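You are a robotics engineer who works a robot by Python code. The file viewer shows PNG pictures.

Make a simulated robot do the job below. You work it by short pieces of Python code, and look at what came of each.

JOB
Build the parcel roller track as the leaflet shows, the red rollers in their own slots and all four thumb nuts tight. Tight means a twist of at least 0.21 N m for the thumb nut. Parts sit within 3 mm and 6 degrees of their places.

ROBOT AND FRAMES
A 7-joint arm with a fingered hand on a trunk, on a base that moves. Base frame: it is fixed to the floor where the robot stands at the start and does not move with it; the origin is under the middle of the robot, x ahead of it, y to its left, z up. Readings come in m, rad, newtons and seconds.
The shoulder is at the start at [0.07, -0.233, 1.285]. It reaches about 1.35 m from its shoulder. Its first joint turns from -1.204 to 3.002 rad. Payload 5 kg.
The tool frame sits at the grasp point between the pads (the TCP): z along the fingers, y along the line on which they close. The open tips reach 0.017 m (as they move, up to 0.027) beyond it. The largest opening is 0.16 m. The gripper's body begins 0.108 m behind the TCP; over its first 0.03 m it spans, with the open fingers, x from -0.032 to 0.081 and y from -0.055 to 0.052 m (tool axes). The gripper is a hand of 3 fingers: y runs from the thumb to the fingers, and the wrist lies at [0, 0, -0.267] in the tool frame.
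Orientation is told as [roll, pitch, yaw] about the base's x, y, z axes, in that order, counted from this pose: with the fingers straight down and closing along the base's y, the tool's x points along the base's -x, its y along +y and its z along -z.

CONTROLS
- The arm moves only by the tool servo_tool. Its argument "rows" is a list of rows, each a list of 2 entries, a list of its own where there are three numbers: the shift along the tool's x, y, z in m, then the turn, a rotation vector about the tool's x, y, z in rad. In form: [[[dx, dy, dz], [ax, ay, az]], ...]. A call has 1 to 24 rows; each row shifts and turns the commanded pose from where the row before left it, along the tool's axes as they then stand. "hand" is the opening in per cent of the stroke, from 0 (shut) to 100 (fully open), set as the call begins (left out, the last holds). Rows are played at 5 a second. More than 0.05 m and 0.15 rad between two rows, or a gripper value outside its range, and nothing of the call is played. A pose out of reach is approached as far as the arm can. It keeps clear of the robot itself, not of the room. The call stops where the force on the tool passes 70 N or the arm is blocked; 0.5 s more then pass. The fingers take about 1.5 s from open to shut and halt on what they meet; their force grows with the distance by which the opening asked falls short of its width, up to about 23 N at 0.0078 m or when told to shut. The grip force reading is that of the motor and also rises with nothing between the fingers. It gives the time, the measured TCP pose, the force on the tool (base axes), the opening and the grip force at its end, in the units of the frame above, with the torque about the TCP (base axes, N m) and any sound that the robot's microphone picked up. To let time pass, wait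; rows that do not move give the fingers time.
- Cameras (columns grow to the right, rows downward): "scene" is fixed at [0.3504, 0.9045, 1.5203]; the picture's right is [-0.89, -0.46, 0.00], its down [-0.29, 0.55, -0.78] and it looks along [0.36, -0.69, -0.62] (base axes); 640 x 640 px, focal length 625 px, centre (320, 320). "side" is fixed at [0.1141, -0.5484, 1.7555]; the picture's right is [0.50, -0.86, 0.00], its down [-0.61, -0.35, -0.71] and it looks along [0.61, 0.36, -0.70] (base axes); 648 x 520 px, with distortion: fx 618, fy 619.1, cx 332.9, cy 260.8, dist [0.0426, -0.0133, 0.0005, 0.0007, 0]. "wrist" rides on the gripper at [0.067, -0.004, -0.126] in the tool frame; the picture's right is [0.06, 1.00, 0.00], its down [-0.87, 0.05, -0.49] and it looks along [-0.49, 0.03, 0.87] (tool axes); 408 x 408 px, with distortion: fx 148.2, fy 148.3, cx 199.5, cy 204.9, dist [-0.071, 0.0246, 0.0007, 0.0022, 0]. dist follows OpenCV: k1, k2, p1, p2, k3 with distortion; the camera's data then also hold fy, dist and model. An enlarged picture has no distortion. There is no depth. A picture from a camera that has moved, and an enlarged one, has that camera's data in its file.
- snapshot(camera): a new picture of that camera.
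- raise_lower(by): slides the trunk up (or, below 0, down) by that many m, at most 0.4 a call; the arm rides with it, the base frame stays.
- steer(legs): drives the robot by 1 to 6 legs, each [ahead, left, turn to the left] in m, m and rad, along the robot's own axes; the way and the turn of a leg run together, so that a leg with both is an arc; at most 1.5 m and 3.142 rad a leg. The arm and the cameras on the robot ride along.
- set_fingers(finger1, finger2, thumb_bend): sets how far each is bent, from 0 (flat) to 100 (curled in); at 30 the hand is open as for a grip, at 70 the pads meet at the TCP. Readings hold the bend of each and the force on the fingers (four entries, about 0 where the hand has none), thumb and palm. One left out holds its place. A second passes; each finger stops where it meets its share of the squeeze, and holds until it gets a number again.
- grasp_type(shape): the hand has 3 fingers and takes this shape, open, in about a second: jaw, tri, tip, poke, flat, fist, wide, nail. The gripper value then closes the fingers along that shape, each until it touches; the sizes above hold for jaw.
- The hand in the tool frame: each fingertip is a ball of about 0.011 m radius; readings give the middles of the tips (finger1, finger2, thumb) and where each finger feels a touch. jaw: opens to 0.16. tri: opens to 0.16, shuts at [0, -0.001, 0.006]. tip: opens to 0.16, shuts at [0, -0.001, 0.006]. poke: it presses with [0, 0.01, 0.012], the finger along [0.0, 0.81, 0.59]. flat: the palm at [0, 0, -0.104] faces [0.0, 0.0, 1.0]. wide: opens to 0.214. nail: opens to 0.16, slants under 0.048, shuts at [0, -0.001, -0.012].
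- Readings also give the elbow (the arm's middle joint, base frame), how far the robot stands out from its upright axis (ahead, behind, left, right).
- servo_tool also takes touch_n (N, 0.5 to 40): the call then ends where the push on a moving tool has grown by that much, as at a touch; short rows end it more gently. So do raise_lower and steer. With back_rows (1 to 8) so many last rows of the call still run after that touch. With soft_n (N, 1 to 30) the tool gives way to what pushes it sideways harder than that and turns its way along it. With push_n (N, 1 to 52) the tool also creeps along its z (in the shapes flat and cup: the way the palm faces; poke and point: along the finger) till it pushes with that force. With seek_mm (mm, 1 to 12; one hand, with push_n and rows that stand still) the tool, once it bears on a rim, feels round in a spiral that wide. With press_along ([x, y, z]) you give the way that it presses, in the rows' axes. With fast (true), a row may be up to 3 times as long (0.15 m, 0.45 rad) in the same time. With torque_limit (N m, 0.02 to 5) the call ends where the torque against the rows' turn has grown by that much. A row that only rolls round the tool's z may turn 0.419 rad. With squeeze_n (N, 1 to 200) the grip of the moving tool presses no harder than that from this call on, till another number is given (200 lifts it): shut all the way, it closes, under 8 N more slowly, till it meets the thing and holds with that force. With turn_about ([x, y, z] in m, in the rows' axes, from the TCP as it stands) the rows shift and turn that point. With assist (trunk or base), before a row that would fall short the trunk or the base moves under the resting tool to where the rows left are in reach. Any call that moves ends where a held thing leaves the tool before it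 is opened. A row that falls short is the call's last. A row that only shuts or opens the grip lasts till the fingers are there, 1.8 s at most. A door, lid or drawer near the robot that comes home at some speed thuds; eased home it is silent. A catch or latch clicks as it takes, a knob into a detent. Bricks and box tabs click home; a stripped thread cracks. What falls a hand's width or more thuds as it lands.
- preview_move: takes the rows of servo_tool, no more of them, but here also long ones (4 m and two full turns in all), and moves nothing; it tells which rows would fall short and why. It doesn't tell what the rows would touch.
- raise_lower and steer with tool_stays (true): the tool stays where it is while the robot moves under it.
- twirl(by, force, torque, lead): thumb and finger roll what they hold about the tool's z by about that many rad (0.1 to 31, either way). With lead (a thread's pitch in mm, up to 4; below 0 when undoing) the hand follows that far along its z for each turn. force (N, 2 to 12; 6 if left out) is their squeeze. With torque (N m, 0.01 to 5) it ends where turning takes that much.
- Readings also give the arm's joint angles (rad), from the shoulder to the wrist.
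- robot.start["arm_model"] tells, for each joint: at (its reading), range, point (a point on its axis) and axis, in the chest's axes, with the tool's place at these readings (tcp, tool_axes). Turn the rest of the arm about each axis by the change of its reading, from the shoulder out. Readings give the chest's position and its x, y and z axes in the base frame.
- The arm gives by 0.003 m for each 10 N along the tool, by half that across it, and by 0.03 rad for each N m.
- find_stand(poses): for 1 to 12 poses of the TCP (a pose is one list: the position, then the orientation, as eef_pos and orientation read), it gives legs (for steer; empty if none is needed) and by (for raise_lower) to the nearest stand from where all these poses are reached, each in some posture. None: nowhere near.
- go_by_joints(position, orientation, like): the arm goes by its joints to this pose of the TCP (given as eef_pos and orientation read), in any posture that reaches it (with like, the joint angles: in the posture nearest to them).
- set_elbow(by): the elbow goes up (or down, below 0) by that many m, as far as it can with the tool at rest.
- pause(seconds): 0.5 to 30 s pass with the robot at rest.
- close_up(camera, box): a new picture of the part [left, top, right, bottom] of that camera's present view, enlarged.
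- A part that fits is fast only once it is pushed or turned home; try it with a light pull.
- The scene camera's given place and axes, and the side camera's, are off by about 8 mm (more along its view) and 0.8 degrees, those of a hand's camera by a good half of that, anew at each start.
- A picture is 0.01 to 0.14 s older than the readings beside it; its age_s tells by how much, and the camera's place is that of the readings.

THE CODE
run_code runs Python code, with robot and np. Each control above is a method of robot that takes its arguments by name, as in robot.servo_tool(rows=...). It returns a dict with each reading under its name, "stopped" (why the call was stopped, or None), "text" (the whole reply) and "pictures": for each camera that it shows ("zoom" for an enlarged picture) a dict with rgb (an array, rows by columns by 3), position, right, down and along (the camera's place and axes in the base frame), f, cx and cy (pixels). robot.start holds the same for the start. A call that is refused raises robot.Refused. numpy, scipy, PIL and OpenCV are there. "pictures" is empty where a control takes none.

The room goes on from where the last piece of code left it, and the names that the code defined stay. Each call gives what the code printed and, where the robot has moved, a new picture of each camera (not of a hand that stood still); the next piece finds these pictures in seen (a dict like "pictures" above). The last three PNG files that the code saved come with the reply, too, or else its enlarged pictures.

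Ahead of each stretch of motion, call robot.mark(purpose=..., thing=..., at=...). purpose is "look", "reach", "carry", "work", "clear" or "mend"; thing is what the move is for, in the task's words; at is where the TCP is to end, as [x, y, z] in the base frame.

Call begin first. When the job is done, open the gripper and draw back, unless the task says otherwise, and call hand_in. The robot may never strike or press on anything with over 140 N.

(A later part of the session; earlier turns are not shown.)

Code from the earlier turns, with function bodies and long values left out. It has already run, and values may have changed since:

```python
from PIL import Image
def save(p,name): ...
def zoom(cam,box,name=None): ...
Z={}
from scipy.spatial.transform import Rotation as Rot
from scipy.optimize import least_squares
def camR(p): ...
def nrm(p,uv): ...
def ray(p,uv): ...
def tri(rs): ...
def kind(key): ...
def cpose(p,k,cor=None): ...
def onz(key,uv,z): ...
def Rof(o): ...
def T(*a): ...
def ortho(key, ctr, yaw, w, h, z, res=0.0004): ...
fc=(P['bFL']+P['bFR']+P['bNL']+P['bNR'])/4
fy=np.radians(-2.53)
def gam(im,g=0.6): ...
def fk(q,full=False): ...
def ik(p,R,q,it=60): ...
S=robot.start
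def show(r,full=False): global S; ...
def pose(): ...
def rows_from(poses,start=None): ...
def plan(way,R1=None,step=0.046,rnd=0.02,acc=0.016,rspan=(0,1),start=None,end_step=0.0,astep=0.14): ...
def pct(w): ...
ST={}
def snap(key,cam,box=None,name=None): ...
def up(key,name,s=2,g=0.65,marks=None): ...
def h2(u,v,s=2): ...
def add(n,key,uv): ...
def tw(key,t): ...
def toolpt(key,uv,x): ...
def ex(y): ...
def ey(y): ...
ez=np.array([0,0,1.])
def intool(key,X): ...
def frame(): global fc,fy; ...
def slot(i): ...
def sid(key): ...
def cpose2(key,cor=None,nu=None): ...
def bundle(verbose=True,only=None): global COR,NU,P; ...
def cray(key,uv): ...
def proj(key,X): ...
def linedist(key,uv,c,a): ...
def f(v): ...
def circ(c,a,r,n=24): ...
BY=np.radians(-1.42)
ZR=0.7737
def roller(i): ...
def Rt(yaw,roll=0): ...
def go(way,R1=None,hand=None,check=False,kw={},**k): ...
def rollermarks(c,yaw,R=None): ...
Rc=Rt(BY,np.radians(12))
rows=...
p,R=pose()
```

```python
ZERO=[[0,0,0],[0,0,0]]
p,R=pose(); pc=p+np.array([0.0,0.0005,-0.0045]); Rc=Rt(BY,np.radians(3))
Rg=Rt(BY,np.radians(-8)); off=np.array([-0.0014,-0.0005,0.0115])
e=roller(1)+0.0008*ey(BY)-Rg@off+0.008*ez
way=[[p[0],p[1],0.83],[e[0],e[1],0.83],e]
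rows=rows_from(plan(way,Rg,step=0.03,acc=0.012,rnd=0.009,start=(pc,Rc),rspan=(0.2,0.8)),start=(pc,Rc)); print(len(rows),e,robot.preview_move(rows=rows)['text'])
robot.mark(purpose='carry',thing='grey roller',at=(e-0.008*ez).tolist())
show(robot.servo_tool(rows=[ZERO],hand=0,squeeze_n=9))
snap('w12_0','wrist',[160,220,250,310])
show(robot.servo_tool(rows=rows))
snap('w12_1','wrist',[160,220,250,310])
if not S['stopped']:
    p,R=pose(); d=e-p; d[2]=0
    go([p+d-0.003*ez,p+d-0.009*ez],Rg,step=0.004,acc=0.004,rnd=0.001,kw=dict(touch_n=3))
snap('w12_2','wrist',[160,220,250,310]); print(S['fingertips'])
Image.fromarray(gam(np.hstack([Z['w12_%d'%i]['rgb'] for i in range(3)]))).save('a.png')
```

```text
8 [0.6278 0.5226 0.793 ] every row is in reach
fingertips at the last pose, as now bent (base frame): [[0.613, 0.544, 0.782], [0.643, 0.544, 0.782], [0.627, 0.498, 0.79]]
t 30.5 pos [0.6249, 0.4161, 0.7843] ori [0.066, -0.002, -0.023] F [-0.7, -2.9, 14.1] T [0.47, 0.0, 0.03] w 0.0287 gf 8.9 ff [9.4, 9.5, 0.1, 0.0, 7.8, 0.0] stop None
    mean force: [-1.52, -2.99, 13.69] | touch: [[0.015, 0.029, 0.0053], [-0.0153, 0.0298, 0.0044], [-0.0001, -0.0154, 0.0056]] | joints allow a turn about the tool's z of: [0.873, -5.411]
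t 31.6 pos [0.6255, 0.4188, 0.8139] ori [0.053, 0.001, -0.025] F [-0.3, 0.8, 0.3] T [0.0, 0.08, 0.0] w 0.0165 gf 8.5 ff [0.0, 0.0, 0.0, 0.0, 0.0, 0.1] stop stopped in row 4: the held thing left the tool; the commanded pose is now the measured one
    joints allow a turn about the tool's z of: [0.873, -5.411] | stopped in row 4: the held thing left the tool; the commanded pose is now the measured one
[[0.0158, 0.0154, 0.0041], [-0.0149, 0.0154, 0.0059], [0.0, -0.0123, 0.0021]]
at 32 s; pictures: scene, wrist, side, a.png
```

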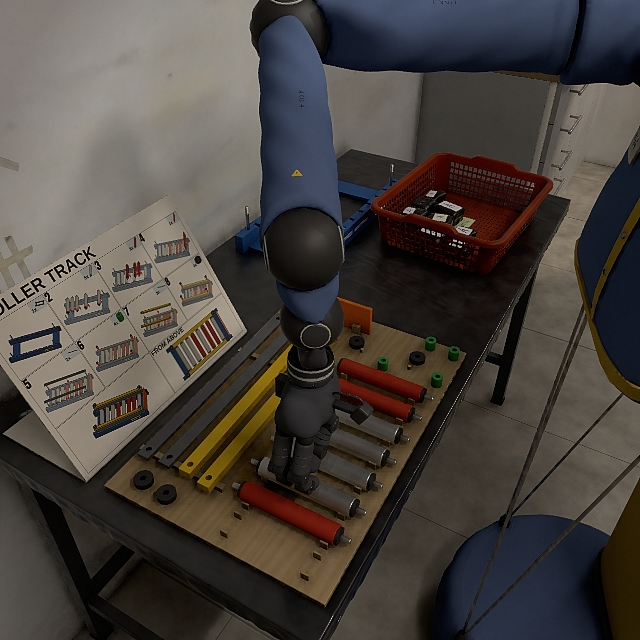

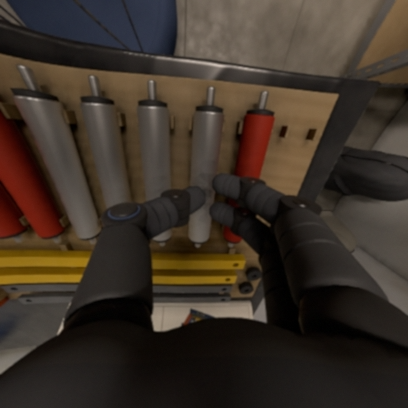

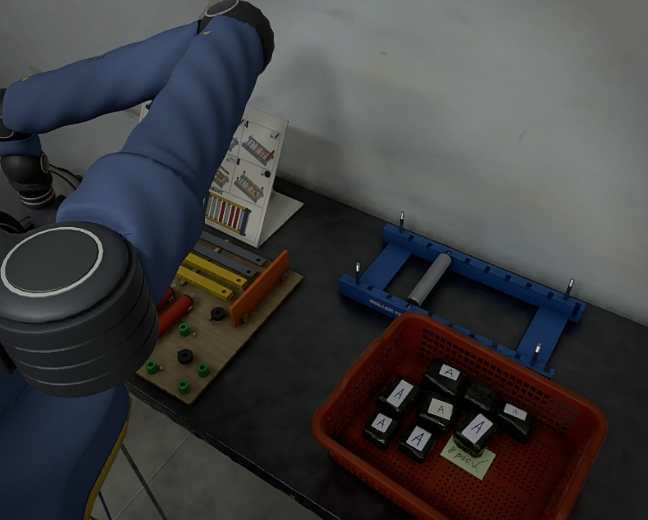

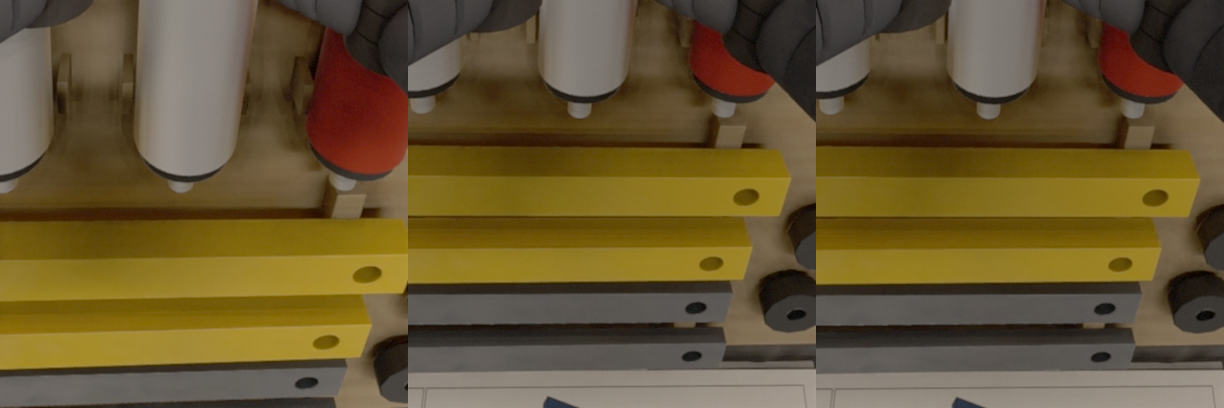

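```python
snap('w13','wrist',[95,50,315,270]); up('w13','a.png',2,marks=rollermarks(roller(3),BY)+rollermarks(roller(2),BY)+rollermarks(roller(4),BY))
snap('w13a','wrist',[130,70,290,150]); up('w13a','b.png',2)
```

```text
at 32 s; pictures: a.png, b.png
```

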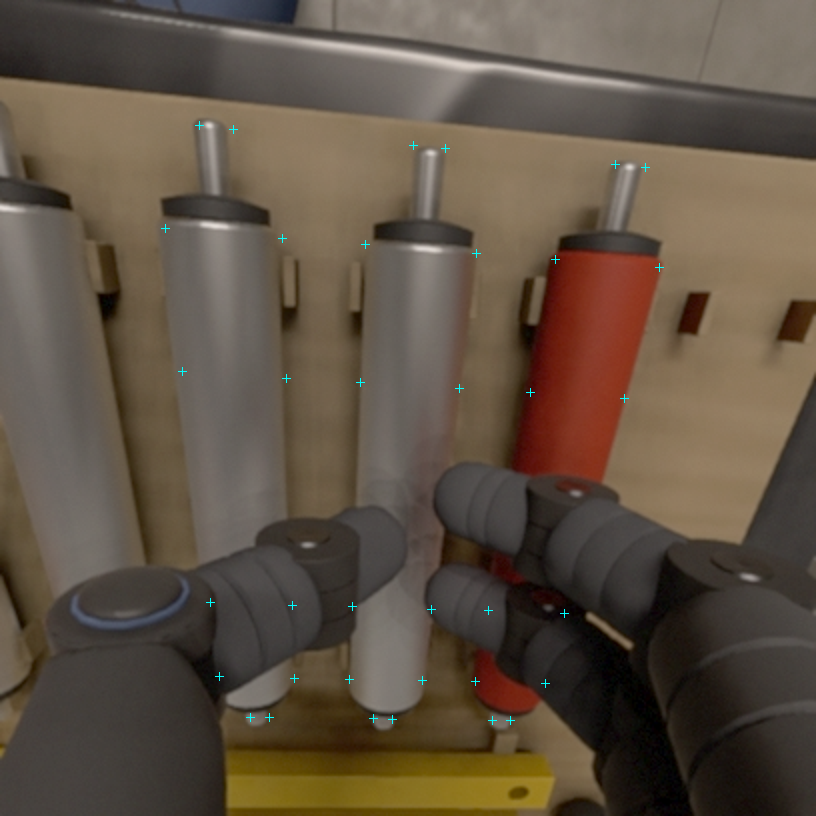

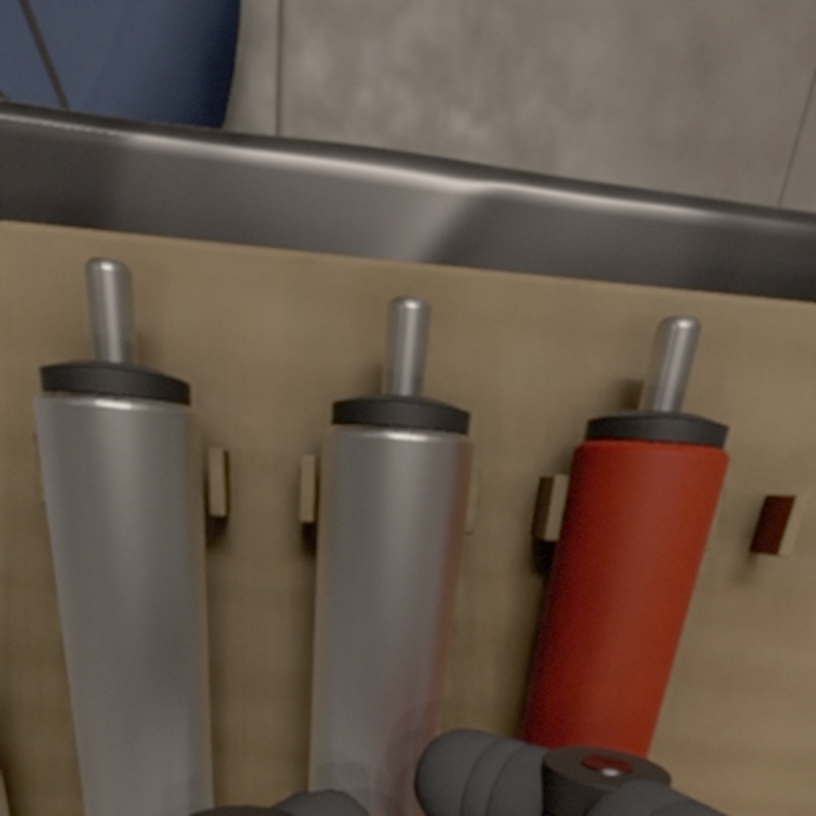

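```python
Rg=Rt(BY,np.radians(-10)); THB=np.array([0,-0.0275,0.0047])
def gpose(c,hT=0.0052,aT=0.026,R=None): return c-aT*ey(BY)+hT*ez-(Rg if R is None else R)@THB
g=gpose(roller(2)); print(g, g+Rg@np.array([0,0.0265,0.006])-roller(2))
robot.mark(purpose='reach',thing='red roller',at=g.tolist())
p,R=pose()
go([[g[0],g[1]-0.012,0.82],g+0.024*ez,g+0.018*ez],Rg,hand=pct(0.032),step=0.02,acc=0.008,rnd=0.006,rspan=(0,0.8))
go([g+0.01*ez,g],Rg,step=0.006,acc=0.003,rnd=0.002,kw=dict(touch_n=6))
p,R=pose(); print([p+R@np.array(t)-roller(2) for t in S['fingertips']])
```

```text
[0.6278 0.4701 0.7788] [ 0.0007  0.0269 -0.0055]
t 34.3 pos [0.6271, 0.4708, 0.7961] ori [-0.175, -0.003, -0.023] F [-0.3, 1.5, 0.0] T [0.0, 0.02, 0.0] w 0.0314 gf 0.0 ff [0.0, 0.1, 0.1, 0.1, 0.0, 0.0] stop None
    joints allow a turn about the tool's z of: [0.873, -5.236]
t 36.0 pos [0.627, 0.4694, 0.782] ori [-0.174, -0.003, -0.023] F [0.6, 0.4, 0.0] T [0.03, -0.02, -0.02] w 0.0315 gf 0.1 ff [0.7, 0.3, 0.0, 0.0, 0.6, 0.1] stop stopped in row 4: the force on the tool changed by as much as was asked; the commanded pose now lies on the row's line, as far along as the tool got
    touch: [[0.0172, 0.0243, 0.019], [-0.0119, 0.0256, 0.0179], [-0.001, -0.0386, 0.0082]] | joints allow a turn about the tool's z of: [0.873, -5.236] | stopped in row 4: the force on the tool changed by as much as was asked; the commanded pose now lies on the row's line, as far along as the tool got
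[array([-0.0154,  0.0256, -0.0025]), array([ 0.015 ,  0.0258, -0.0021]), array([-0.0019, -0.0264,  0.0081])]
at 36 s; pictures: scene, wrist, side
```

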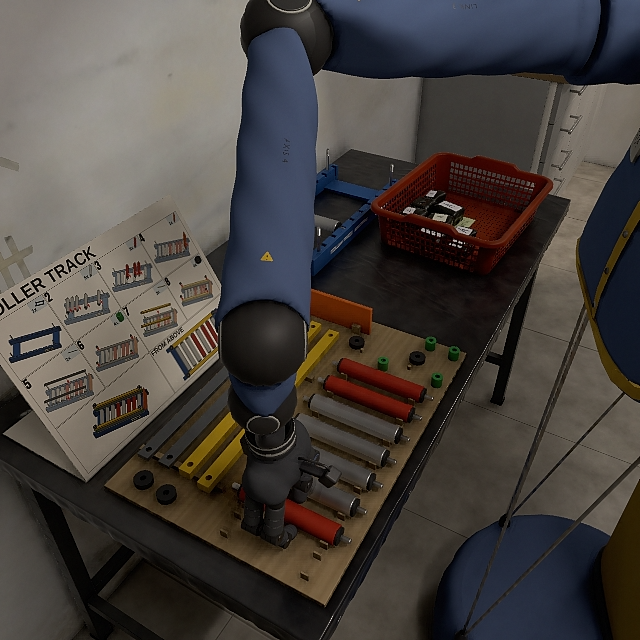

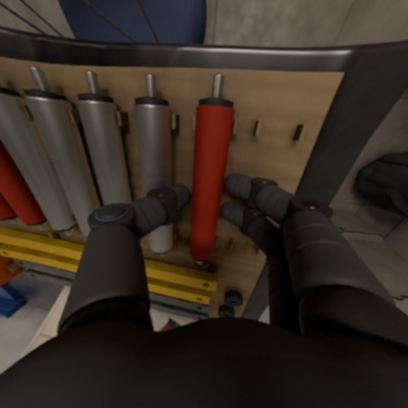

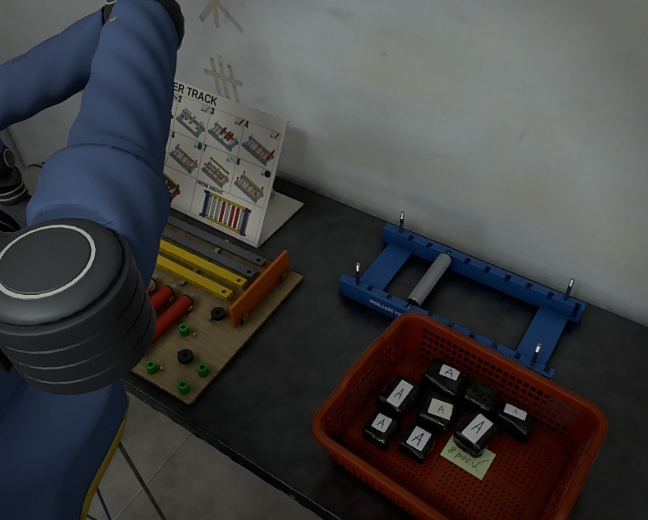

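```python
p,R=pose(); t=np.array([0,0.0265,0.006]); piv=p+R@t
Rg=Rt(BY,np.radians(-6)); p2=piv-Rg@t+np.array([0,0.0008,0.0])
go([p2],Rg,step=0.002,acc=0.001,astep=0.04)
p,R=pose(); print([p+R@np.array(t)-roller(2) for t in S['fingertips']])
show(robot.servo_tool(rows=[ZERO],hand=0,squeeze_n=12))
p,R=pose(); print([p+R@np.array(t)-roller(2) for t in S['fingertips']],S['fingertips'])
```

```text
t 36.9 pos [0.6274, 0.4699, 0.7814] ori [-0.11, 0.0, -0.028] F [-0.5, 1.6, 2.3] T [-0.07, 0.0, -0.04] w 0.0313 gf 0.1 ff [0.1, 0.1, 0.1, 0.0, 3.4, 0.0] stop None
    touch: [-, -, [0.0003, -0.0366, 0.0051]] | joints allow a turn about the tool's z of: [0.873, -5.411]
[array([-0.0148,  0.0277, -0.002 ]), array([ 0.0153,  0.0274, -0.0009]), array([-0.0017, -0.0258,  0.0057])]
t 38.0 pos [0.628, 0.468, 0.7815] ori [-0.109, 0.002, -0.029] F [-0.6, 0.9, 0.9] T [0.05, -0.01, -0.03] w 0.0268 gf 11.9 ff [5.6, 5.3, 0.1, 0.1, 9.9, 0.1] stop None
    mean force: [-0.04, 2.05, 1.16] | touch: [[0.0153, 0.014, 0.0057], [-0.015, 0.0149, 0.0061], [0.0001, -0.015, 0.0038]] | joints allow a turn about the tool's z of: [0.873, -5.411]
[array([-0.014 ,  0.0218, -0.0005]), array([0.0161, 0.0214, 0.    ]), array([ 0.0003, -0.0242,  0.0066])] [[0.0148, 0.0224, 0.0059], [-0.0153, 0.0228, 0.0053], [-0.0008, -0.0237, 0.0038]]
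at 38 s; pictures: scene, wrist, side
```

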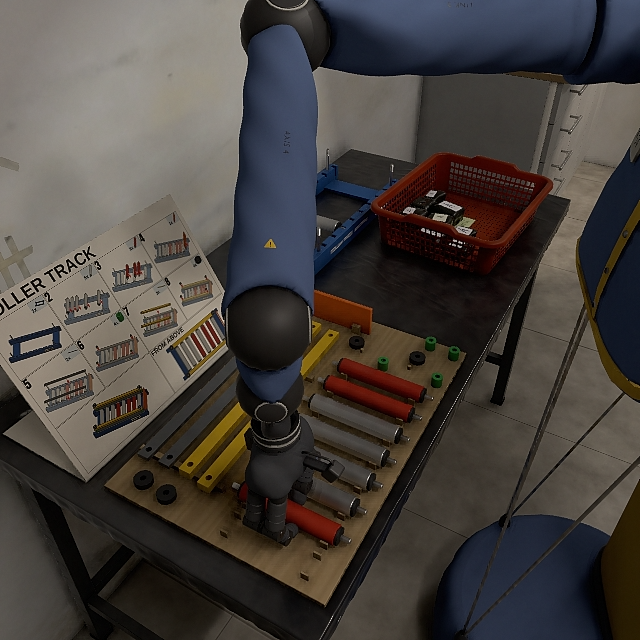

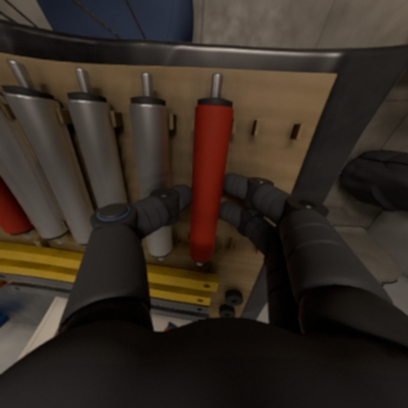

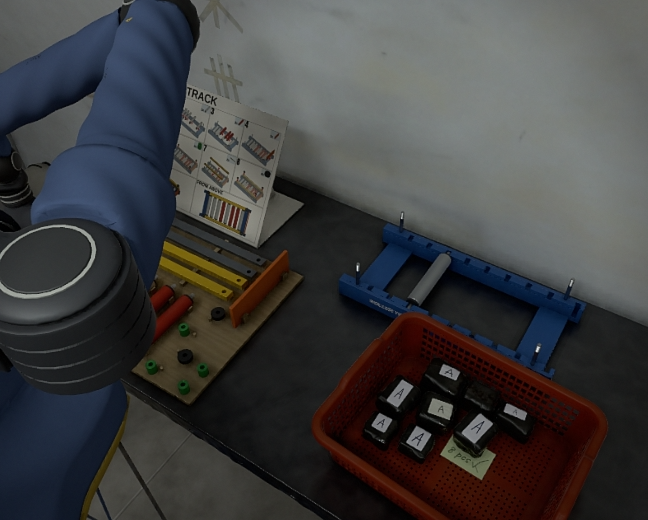

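```python
p,R=pose(); off=np.array([-0.0005,-0.0007,0.0078])
e=roller(1)+0.0003*ey(BY)-Rg@off
way=[[p[0],p[1]+0.002,0.808],[e[0],e[1],0.808],e+0.008*ez]
robot.mark(purpose='carry',thing='red roller',at=e.tolist())
snap('w14_0','wrist',[160,215,250,305]);snap('w14_0n','wrist',[170,60,260,150])
go(way,Rg,step=0.02,acc=0.008,rnd=0.008)
snap('w14_1','wrist',[160,215,250,305]);snap('w14_1n','wrist',[170,60,260,150]); print(S['fingertips'])
if not S['stopped']:
    p,R=pose(); d=e-p; d[2]=0
    go([p+d-0.003*ez,p+d-0.0085*ez],Rg,step=0.004,acc=0.004,rnd=0.001,kw=dict(touch_n=3))
Image.fromarray(gam(np.vstack([np.hstack([Z['w14_%d%s'%(i,s)]['rgb'] for i in range(2)]) for s in ('n','')]))).save('a.png')
```

```text
t 39.6 pos [0.6287, 0.5218, 0.7865] ori [-0.101, -0.001, -0.021] F [-0.9, 1.0, -2.2] T [0.02, 0.0, 0.01] w 0.026 gf 12.2 ff [5.4, 5.0, 0.0, 0.1, 10.1, 0.0] stop None
    touch: [[0.0152, 0.0138, 0.0063], [-0.0153, 0.0143, 0.0063], [-0.0006, -0.0154, 0.0039]] | joints allow a turn about the tool's z of: [0.873, -5.236]
[[0.0155, 0.0219, 0.0054], [-0.0151, 0.0221, 0.0062], [-0.0001, -0.0251, 0.0042]]
t 40.9 pos [0.6283, 0.5233, 0.7812] ori [-0.1, 0.0, -0.022] F [0.1, 0.8, -2.5] T [0.04, 0.01, 0.02] w 0.0263 gf 12.1 ff [5.7, 5.0, 0.0, 0.0, 10.7, 0.0] stop stopped in row 3: the force on the tool changed by as much as was asked; the commanded pose now lies on the row's line, as far along as the tool got
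    touch: [[0.016, 0.0137, 0.0066], [-0.0154, 0.0139, 0.0062], [-0.0001, -0.0157, 0.0039]] | joints allow a turn about the tool's z of: [0.873, -5.236] | stopped in row 3: the force on the tool changed by as much as was asked; the commanded pose now lies on the row's line, as far along as the tool got
at 41 s; pictures: scene, wrist, side, a.png
```

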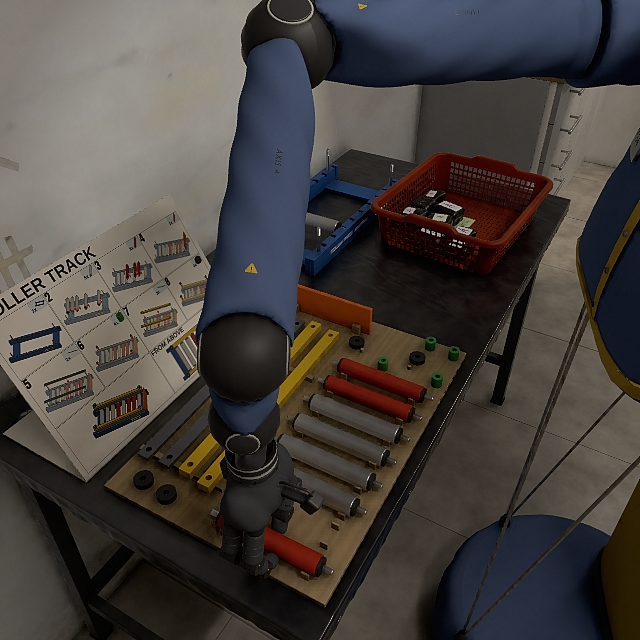

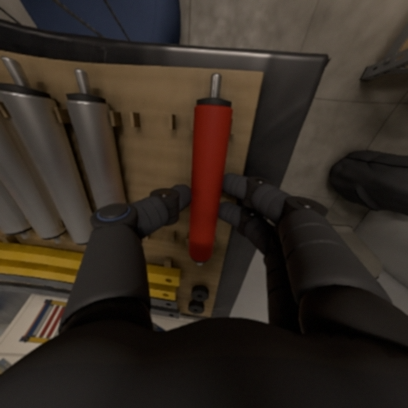

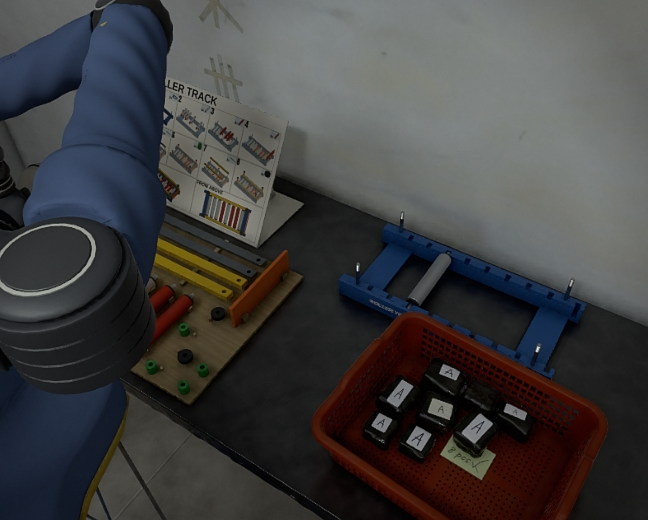

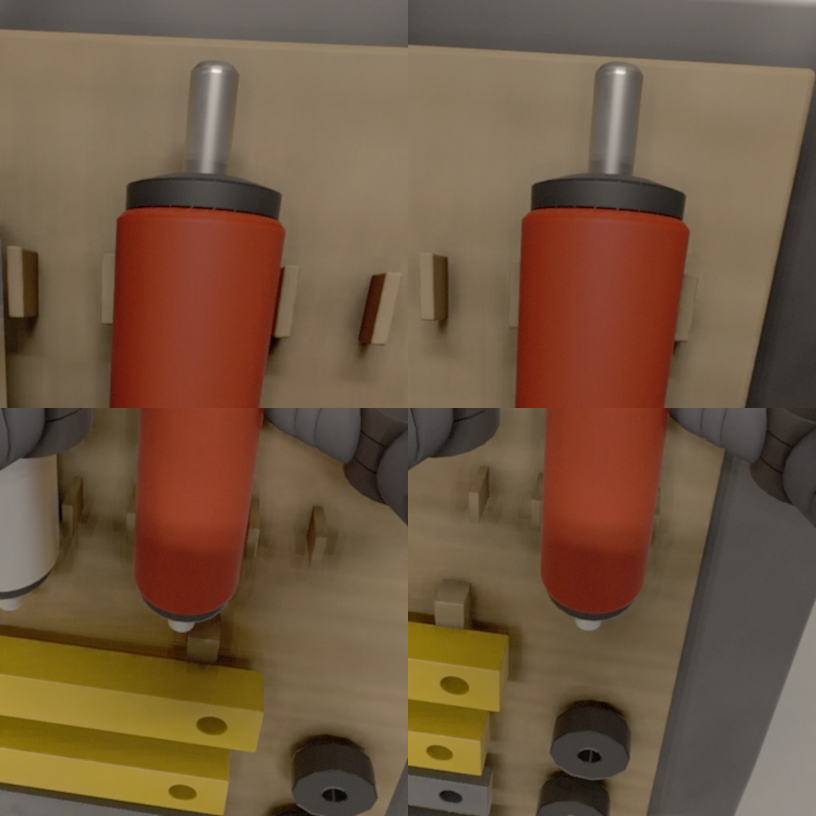

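```python
def toolz(key,uv,z):
    o,d=cray(key,uv); p=np.array(ST[key]['eef_pos']); R=Rof(ST[key]['orientation']); o=R.T@(o-p); d=R.T@d; return o+d*(z-o[2])/d[2]
for i,(a,b) in enumerate([((216,62),(181,219)),((212,63),(180,217))]):
    n=toolz('w14_%dn'%i,a,0.008-0.002); f=toolz('w14_%d'%i,b,0.008-0.002); print(n,f,(n+f)/2,np.linalg.norm(n-f),(n[1]-f[1])/0.193)
robot.mark(purpose='clear',thing='red roller',at=(pose()[0]+0.03*ez).tolist())
show(robot.servo_tool(rows=[ZERO],hand=pct(0.032)))
Rg=Rt(BY,np.radians(-6))
def gpose(c): 
    g=c-0.026*ey(BY)-Rg@THB; g[2]=0.7805; return g
g=gpose(roller(3)); print(g)
robot.mark(purpose='reach',thing='grey roller',at=g.tolist())
p,R=pose()
go([[p[0],p[1]+0.001,0.825],[g[0],g[1],0.825],g+0.018*ez],Rg,step=0.03,acc=0.01,rnd=0.008)
snap('w15','wrist',[95,50,315,270]); up('w15','a.png',2,marks=rollermarks(roller(3),BY)+rollermarks(roller(4),BY))
```

```text
[ 0.0973 -0.0006  0.006 ] [-0.1001  0.0006  0.006 ] [-0.0014 -0.      0.006 ] 0.19740128634612272 -0.005915687697640973
[ 0.0965 -0.0007  0.006 ] [-0.1008  0.0009  0.006 ] [-0.0021  0.0001  0.006 ] 0.19731927981101532 -0.008554962174228681
t 41.8 pos [0.6282, 0.5231, 0.7811] ori [-0.098, 0.002, -0.021] F [0.2, -0.2, 0.1] T [0.01, 0.02, -0.02] w 0.0306 gf 0.1 ff [0.2, 0.0, 0.0, 0.0, 0.1, 0.0] stop None
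    mean force: [0.12, 0.0, -0.12] | joints allow a turn about the tool's z of: [0.873, -5.236]
[0.6268 0.4181 0.7805]
t 43.9 pos [0.6282, 0.416, 0.7975] ori [-0.106, -0.002, -0.028] F [-0.6, 0.2, -0.5] T [0.0, -0.02, -0.01] w 0.0318 gf 0.0 ff [0.1, 0.0, 0.1, 0.0, 0.0, 0.0] stop None
    joints allow a turn about the tool's z of: [0.873, -5.411]
at 44 s; pictures: scene, wrist, side, a.png
```

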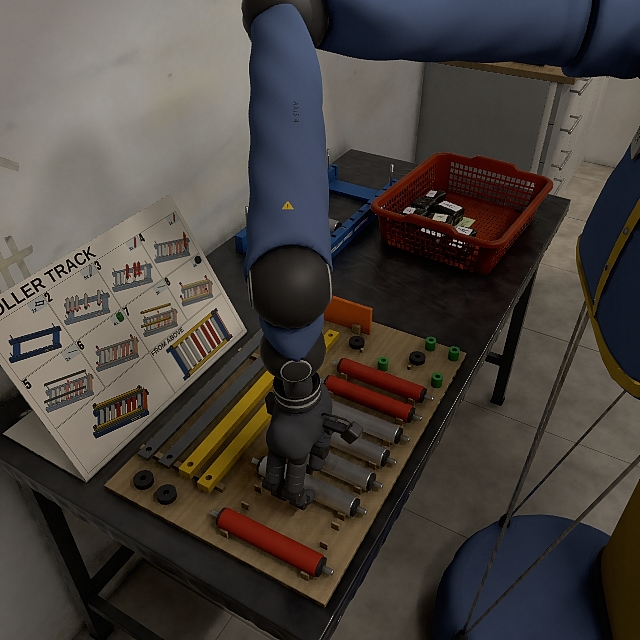

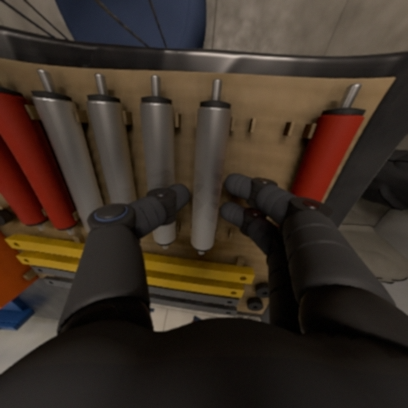

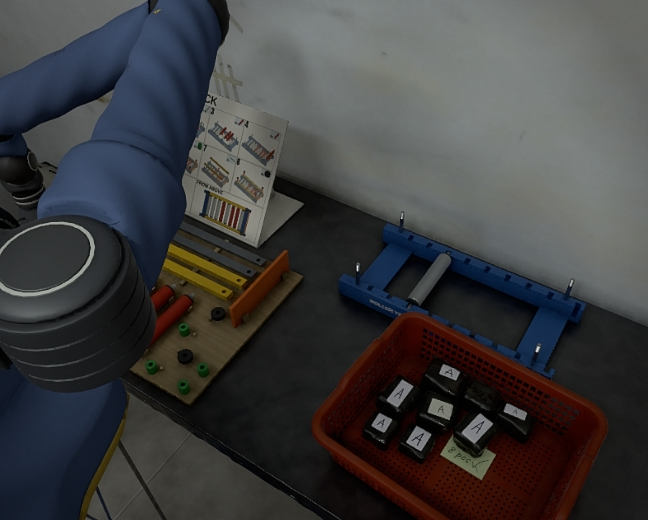

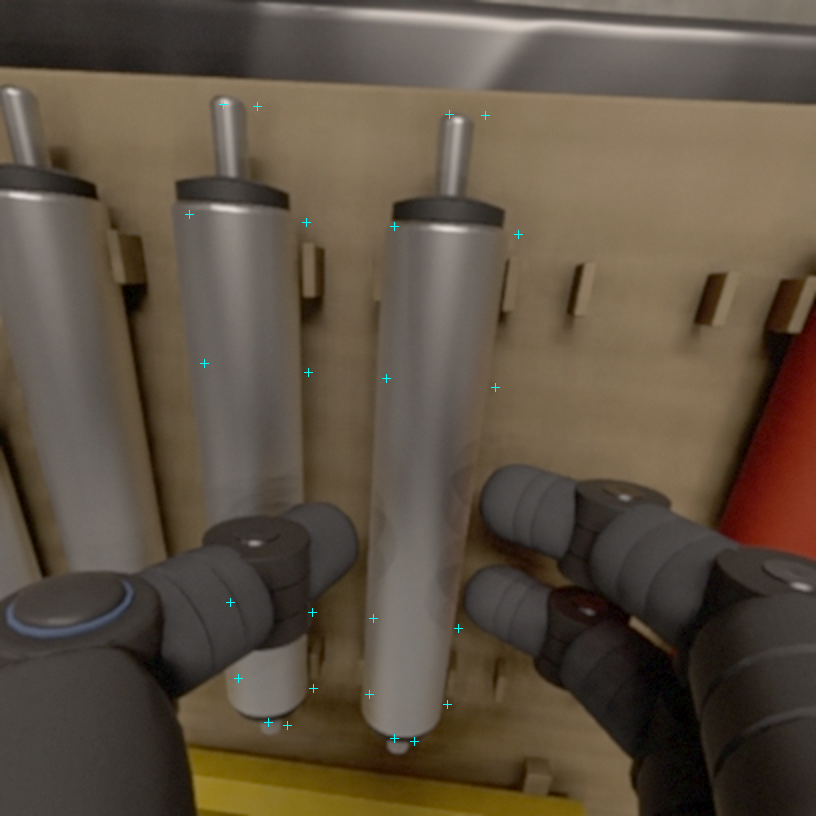

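```python
print('slot ends',[intool('w6_f',onz('w6_f',h2(*uv),0.7966)) for uv in [(160,563),(545,580)]],'axle far',intool('w6_f',onz('w6_f',h2(390,596),0.8036)),'inner',intool('w6_f',onz('w6_f',h2(165,518),0.7966)),intool('w6_a',onz('w6_a',h2(250,375),0.7966)))
def rmeas(key,near,far,z,s=2):
    n=onz(key,h2(*near,s),z); f=onz(key,h2(*far,s),z+0.003); return (n+f)/2*[1,1,0]+[0,0,z],np.arctan2(*(f-n)[[1,0]]),np.linalg.norm((f-n)[:2])
c,yw,L=rmeas('w15',(457,114),(398,753),ZR); print(c,np.degrees(yw),L,c-roller(3))
g=gpose(c); print(g-pose()[0])
go([g+0.01*ez,g],Rg,step=0.006,acc=0.003,rnd=0.002)
p,R=pose(); print([p+R@np.array(t)-c for t in S['fingertips']])
show(robot.servo_tool(rows=[ZERO],hand=0,squeeze_n=12))
```

```text
slot ends [array([-0.0969, -0.0456,  0.0037]), array([-0.0964,  0.0371,  0.0038])] axle far [-0.095   0.0033 -0.0032] inner [-0.0832 -0.0439  0.0037] [ 0.0861 -0.0229  0.0032]
[0.6291 0.4142 0.7737] -1.2803352142875986 0.1977552565037655 [ 0.0023 -0.002   0.    ]
[ 0.001  0.    -0.017]
t 45.1 pos [0.6306, 0.4179, 0.7817] ori [-0.106, -0.002, -0.028] F [0.4, 0.1, 0.6] T [-0.02, -0.01, 0.0] w 0.0317 gf 0.0 ff [0.0, 0.0, 0.1, 0.0, 1.3, 0.1] stop None
    touch: [-, -, [-0.0002, -0.0387, 0.0057]] | joints allow a turn about the tool's z of: [0.873, -5.411]
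[array([-0.013 ,  0.0298, -0.0016]), array([ 0.0173,  0.0277, -0.0001]), array([ 0.0013, -0.0241,  0.006 ])]
t 46.1 pos [0.6306, 0.4175, 0.7812] ori [-0.106, -0.002, -0.028] F [0.2, 0.2, -0.3] T [0.0, 0.05, 0.0] w 0.0243 gf 11.5 ff [5.5, 5.4, 0.0, 0.0, 10.4, 0.1] stop None
    mean force: [-0.1, 0.48, 0.72] | touch: [[0.0152, 0.0155, 0.0062], [-0.0146, 0.0157, 0.0064], [-0.0001, -0.0148, 0.0049]] | joints allow a turn about the tool's z of: [0.873, -5.411]
at 46 s; pictures: scene, wrist, side
```

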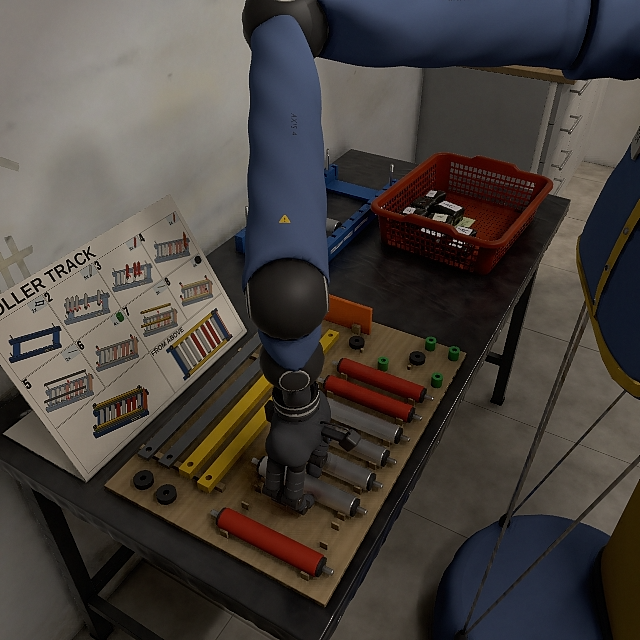

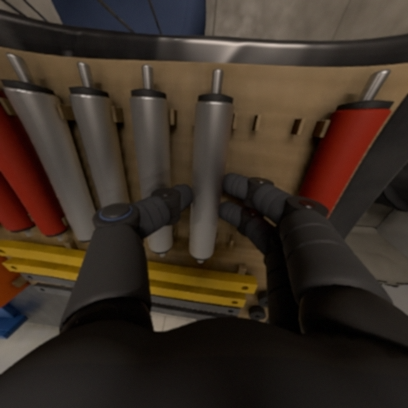

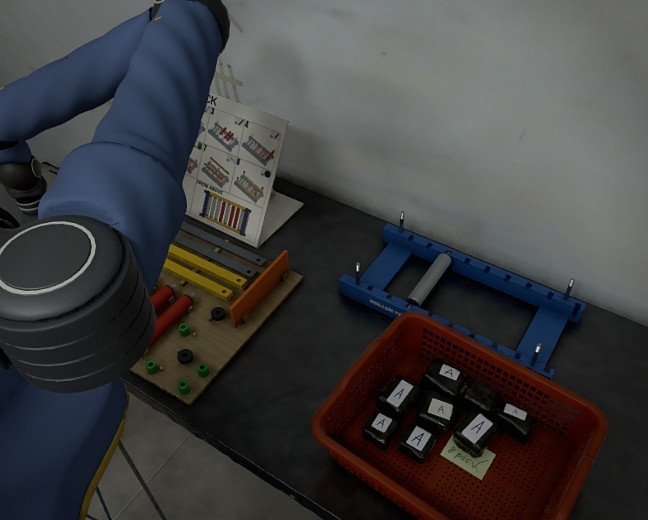

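```python
OFF=np.array([0,-0.0003,0.008]); ZS=0.792
def carry(i,d=0.02,roll=-6):
    global Rp
    Rp=Rt(fy,np.radians(roll)); s=slot(i).copy(); s[2]=ZS+d; e=s-Rp@OFF; p=pose()[0]
    robot.mark(purpose='carry',thing=THING,at=(e-(d-0.008)*ez).tolist())
    ent=fc+ey(fy)*0.27; m=p+(ent-p)*0.2
    way=[[p[0],p[1],0.845],[m[0],m[1],0.885],[ent[0]-0.01,ent[1],0.897],[e[0],e[1],0.897],e]
    go(way,Rp,step=0.068,acc=0.014,rnd=0.015,rspan=(0.1,0.8)); print('aim',e,S['joint angles'])
def slotmarks(i):
    return [slot(k)+ex(fy)*a+ey(fy)*b for k in (i-1,i,i+1) if 1<=k<=8 for a in(-0.0984,-0.0846,0.0846,0.0984) for b in(-0.0046,0.0046)]
NP=[100]
def look_slot(i):
    NP[0]+=1; global KN,KF
    KN='wn%d'%NP[0]; KF='wf%d'%NP[0]
    snap(KN,'wrist',[155,30,275,150]); snap(KF,'wrist',[140,200,260,320])
    up(KN,'a.png',2,marks=slotmarks(i)); up(KF,'b.png',2,marks=slotmarks(i))
THING='grey roller'
carry(2); look_slot(2); print(S['fingertips'])
```

```text
t 50.7 pos [0.9929, -0.2197, 0.8246] ori [-0.108, -0.001, -0.035] F [0.2, -0.4, -2.1] T [-0.02, -0.01, -0.01] w 0.0245 gf 11.9 ff [5.6, 5.5, 0.0, 0.1, 10.7, 0.0] stop None
    touch: [[0.0152, 0.0149, 0.0058], [-0.015, 0.0155, 0.0063], [0.0007, -0.0151, 0.0054]] | joints allow a turn about the tool's z of: [1.92, -4.014]
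aim [ 0.994  -0.219   0.8199] [1.845, 1.0, -2.251, 1.782, -1.199, -0.005, 1.084]
[[0.0154, 0.023, 0.0076], [-0.0154, 0.0234, 0.006], [-0.0005, -0.0236, 0.006]]
at 51 s; pictures: scene, wrist, side, a.png, b.png
```

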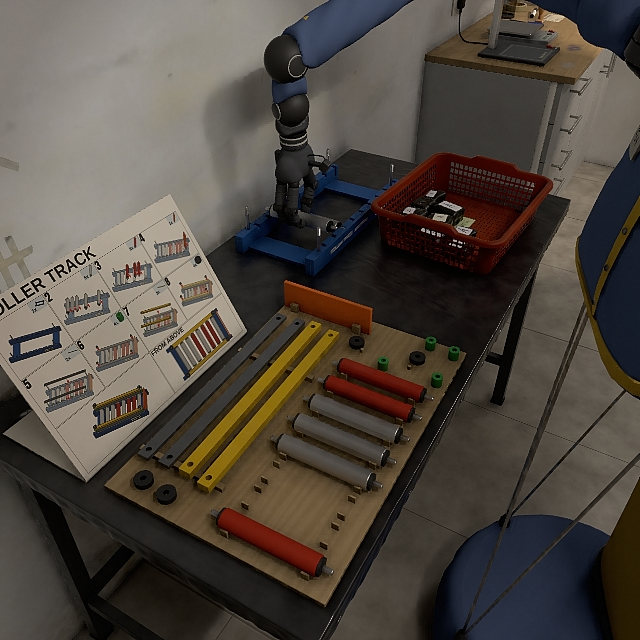

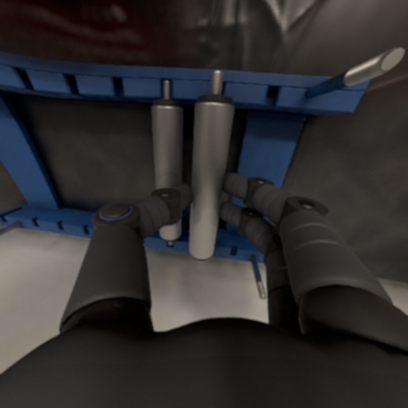

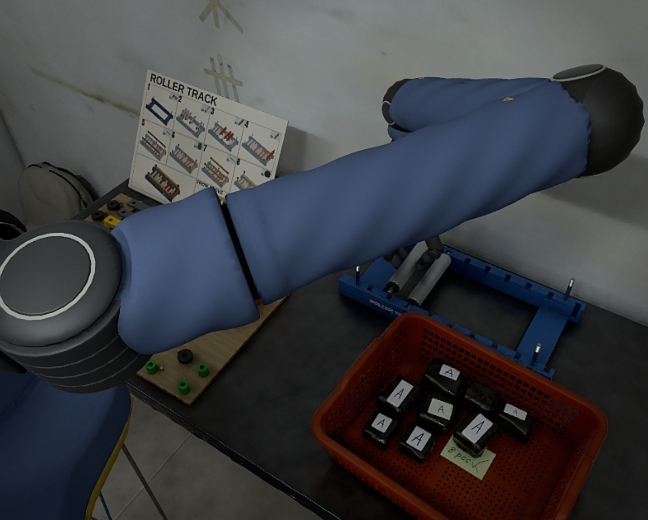

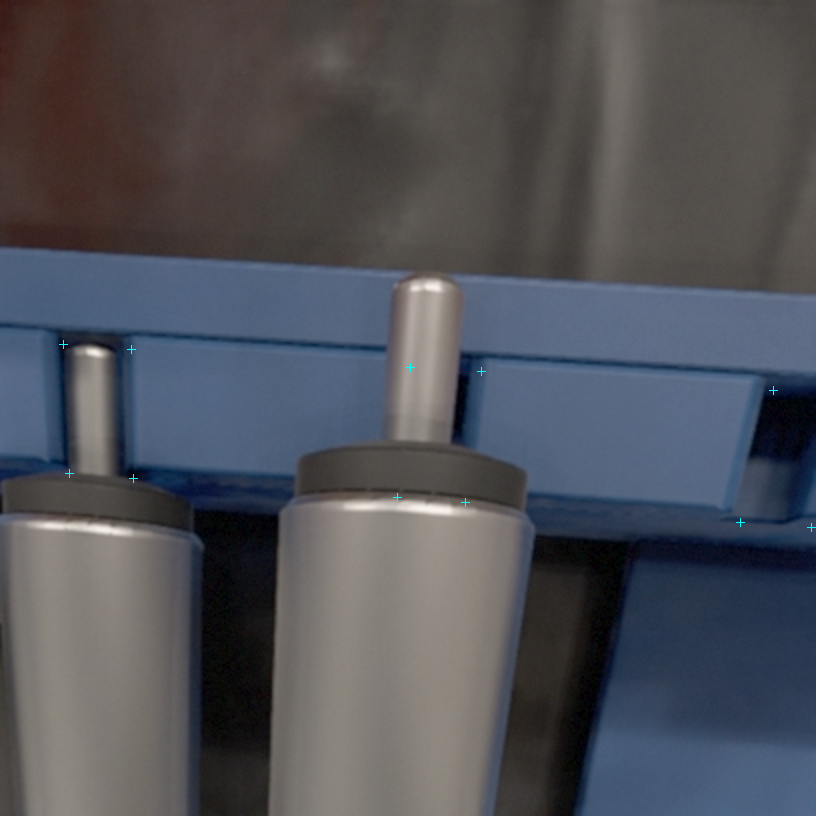

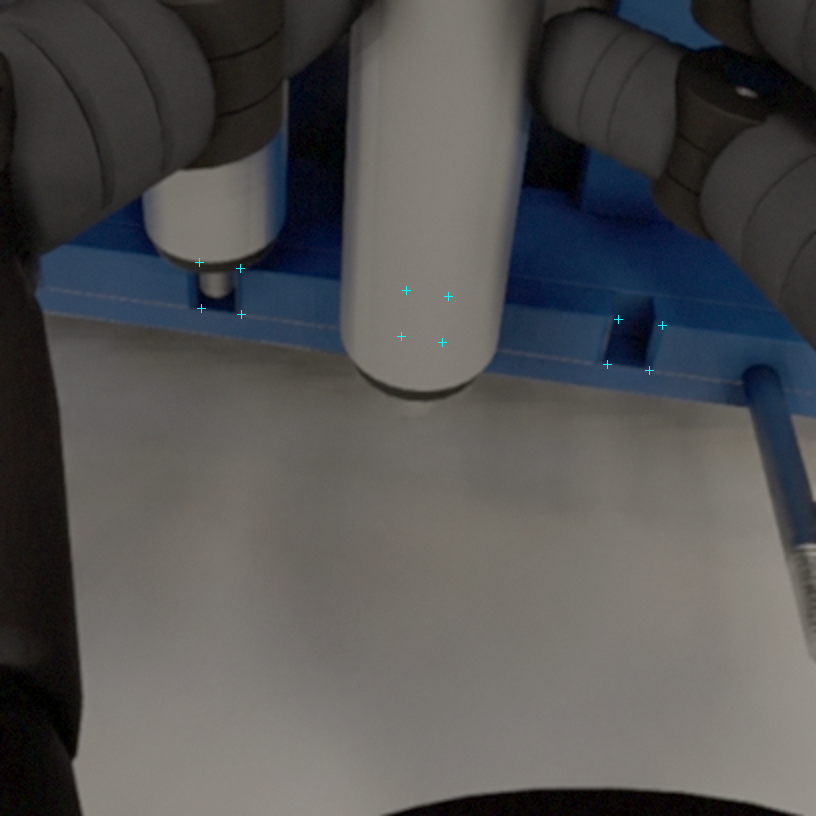

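```python
def slot_corr(i,near,farc,dn,df,zt=0.008):
    n=tw(KN,toolz(KN,h2(*near),zt-0.002)); f=tw(KF,toolz(KF,h2(*farc),zt))
    n=n-Rof(ST[KN]['orientation'])@np.array([0,0,-0.002])
    sn=slot(i)-ex(fy)*0.0984; sf=slot(i)+ex(fy)*0.0984
    sn2=onz(KN,proj(KN,sn)+np.array(dn)/2,sn[2]); sf2=onz(KF,proj(KF,sf)+np.array(df)/2,sf[2])
    ya=np.arctan2(*(sf2-sn2)[[1,0]]); yr=np.arctan2(*(f-n)[[1,0]])
    cr=n+ex(yr)*0.0973; cs=sn2+ex(ya)*0.0984; cs=cs+ex(ya)*0.25*((sf2-sn2)@ex(ya)-0.1968)
    print('roller',cr,np.degrees(yr),'far x',(f-n)@ex(yr),'slot',cs,np.degrees(ya),'len',np.linalg.norm(sf2-sn2),'d',(cs-cr)*1000,'dyaw',ya-yr)
    return cs-cr,ya-yr
d,dy=slot_corr(2,(428,274),(420.5,346),(-3,-14),(-5,-4))
def lower(d,dy,ztcp,touch=3):
    p,R=pose(); R2=Rot.from_euler('z',dy).as_matrix()@R
    e=np.array([p[0]+d[0],p[1]+d[1],ztcp]); m=e.copy(); m[2]=max(p[2]-0.35*(p[2]-ztcp),ztcp)
    go([m,e],R2,step=0.005,acc=0.003,rnd=0.001,rspan=(0,0.45),kw=dict(touch_n=touch))
lower(d,dy,0.811); look_slot(2)
```

```text
roller [ 0.9895 -0.2211  0.8167] -1.4278260877086588 far x 0.18079039829905652 slot [ 0.9926 -0.2209  0.7966] -2.574985056715097 len 0.19715127313109282 d [  3.0578   0.1678 -20.149 ] dyaw -0.02002170105294593
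t 51.9 pos [0.9938, -0.2187, 0.8096] ori [-0.107, 0.0, -0.061] F [0.0, -0.9, -2.1] T [-0.03, 0.01, 0.03] w 0.0245 gf 12.3 ff [5.6, 5.4, 0.0, 0.0, 10.7, 0.0] stop None
    touch: [[0.0154, 0.0159, 0.0061], [-0.0153, 0.0146, 0.0064], [-0.0003, -0.0153, 0.0052]] | joints allow a turn about the tool's z of: [1.92, -4.014]
at 52 s; pictures: scene, wrist, side, a.png, b.png
```

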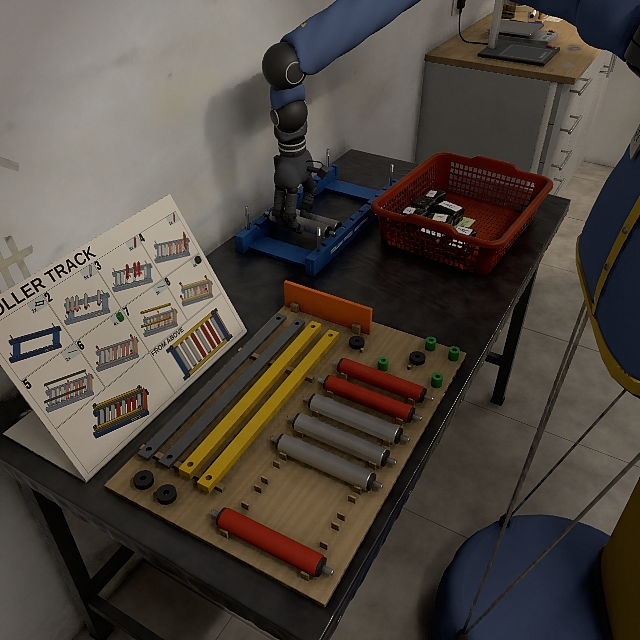

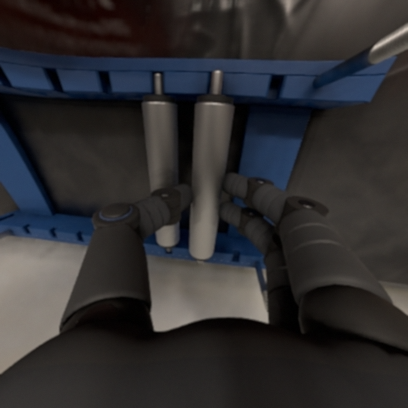

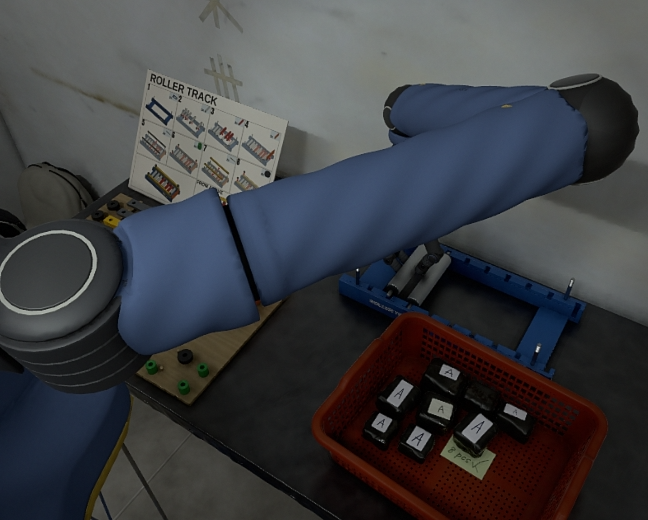

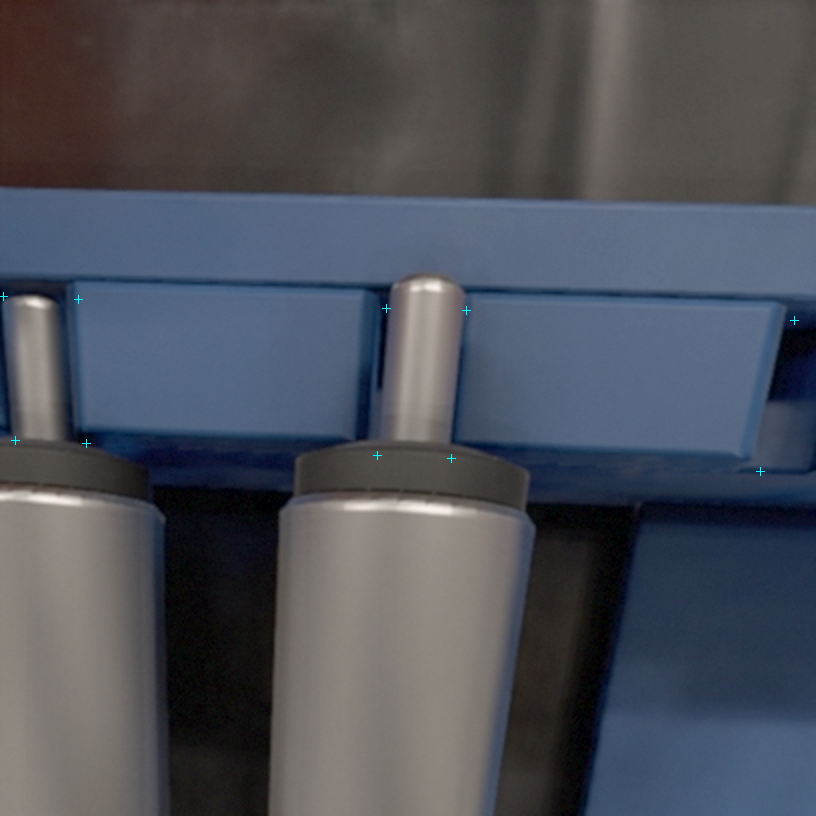

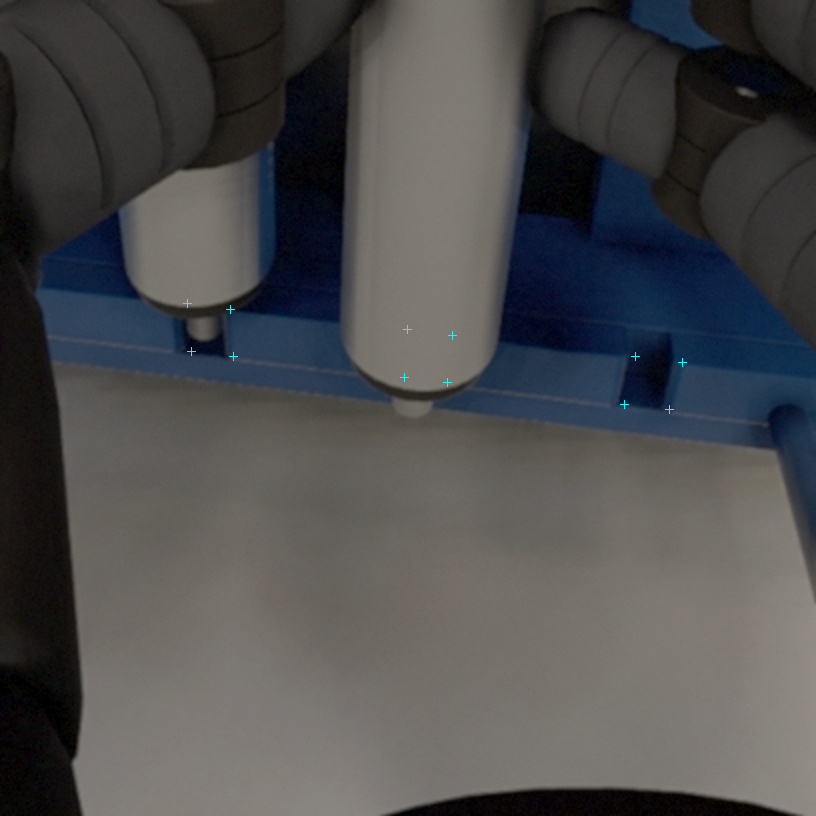

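```python
RL=0.0973
def slot_corr(i,near,far,dn,df):
    # frame pose in this picture's coordinates
    s0=slot(i); un=proj(KN,s0-ex(fy)*0.0984)+np.array(dn)/2; uf=proj(KF,s0+ex(fy)*0.0984)+np.array(df)/2
    v=least_squares(lambda v:np.r_[proj(KN,s0+v[:3]-ex(fy+v[3])*0.0984)-un,proj(KF,s0+v[:3]+ex(fy+v[3])*0.0984)-uf,v[2]/0.004],np.zeros(4),x_scale=0.001).x
    p=np.array(ST[KN]['eef_pos']); R=Rof(ST[KN]['orientation']); c0=p+R@OFF; y0=np.arctan2(-R[1,0],-R[0,0])
    w=least_squares(lambda w:np.r_[proj(KN,c0+w[:3]-ex(y0+w[3])*RL+0.002*ez)-h2(*near),proj(KF,c0+w[:3]+ex(y0+w[3])*RL+0.003*ez)-h2(*far),w[2]/0.002],np.zeros(4),x_scale=0.001).x
    d=s0+v[:3]-(c0+w[:3]); d[2]-=0.0046; dy=fy+v[3]-y0-w[3]
    print('frame off',v*1000,'in hand',R.T@w[:3]*1000,w[3],'d',d*1000,'dyaw',dy)
    return d,dy
d,dy=slot_corr(2,(428,274),(412,417),(-9,-18),(-7,0))
```

```text
frame off [-1.268  -1.2347  1.2796 -1.3346] in hand [ 1.0622 -1.4255 -3.3744] 0.009180006020904477 d [  0.0324  -0.4971 -11.9301] dyaw 0.008727645943430375
at 52 s; pictures: none, as the robot has not moved
```

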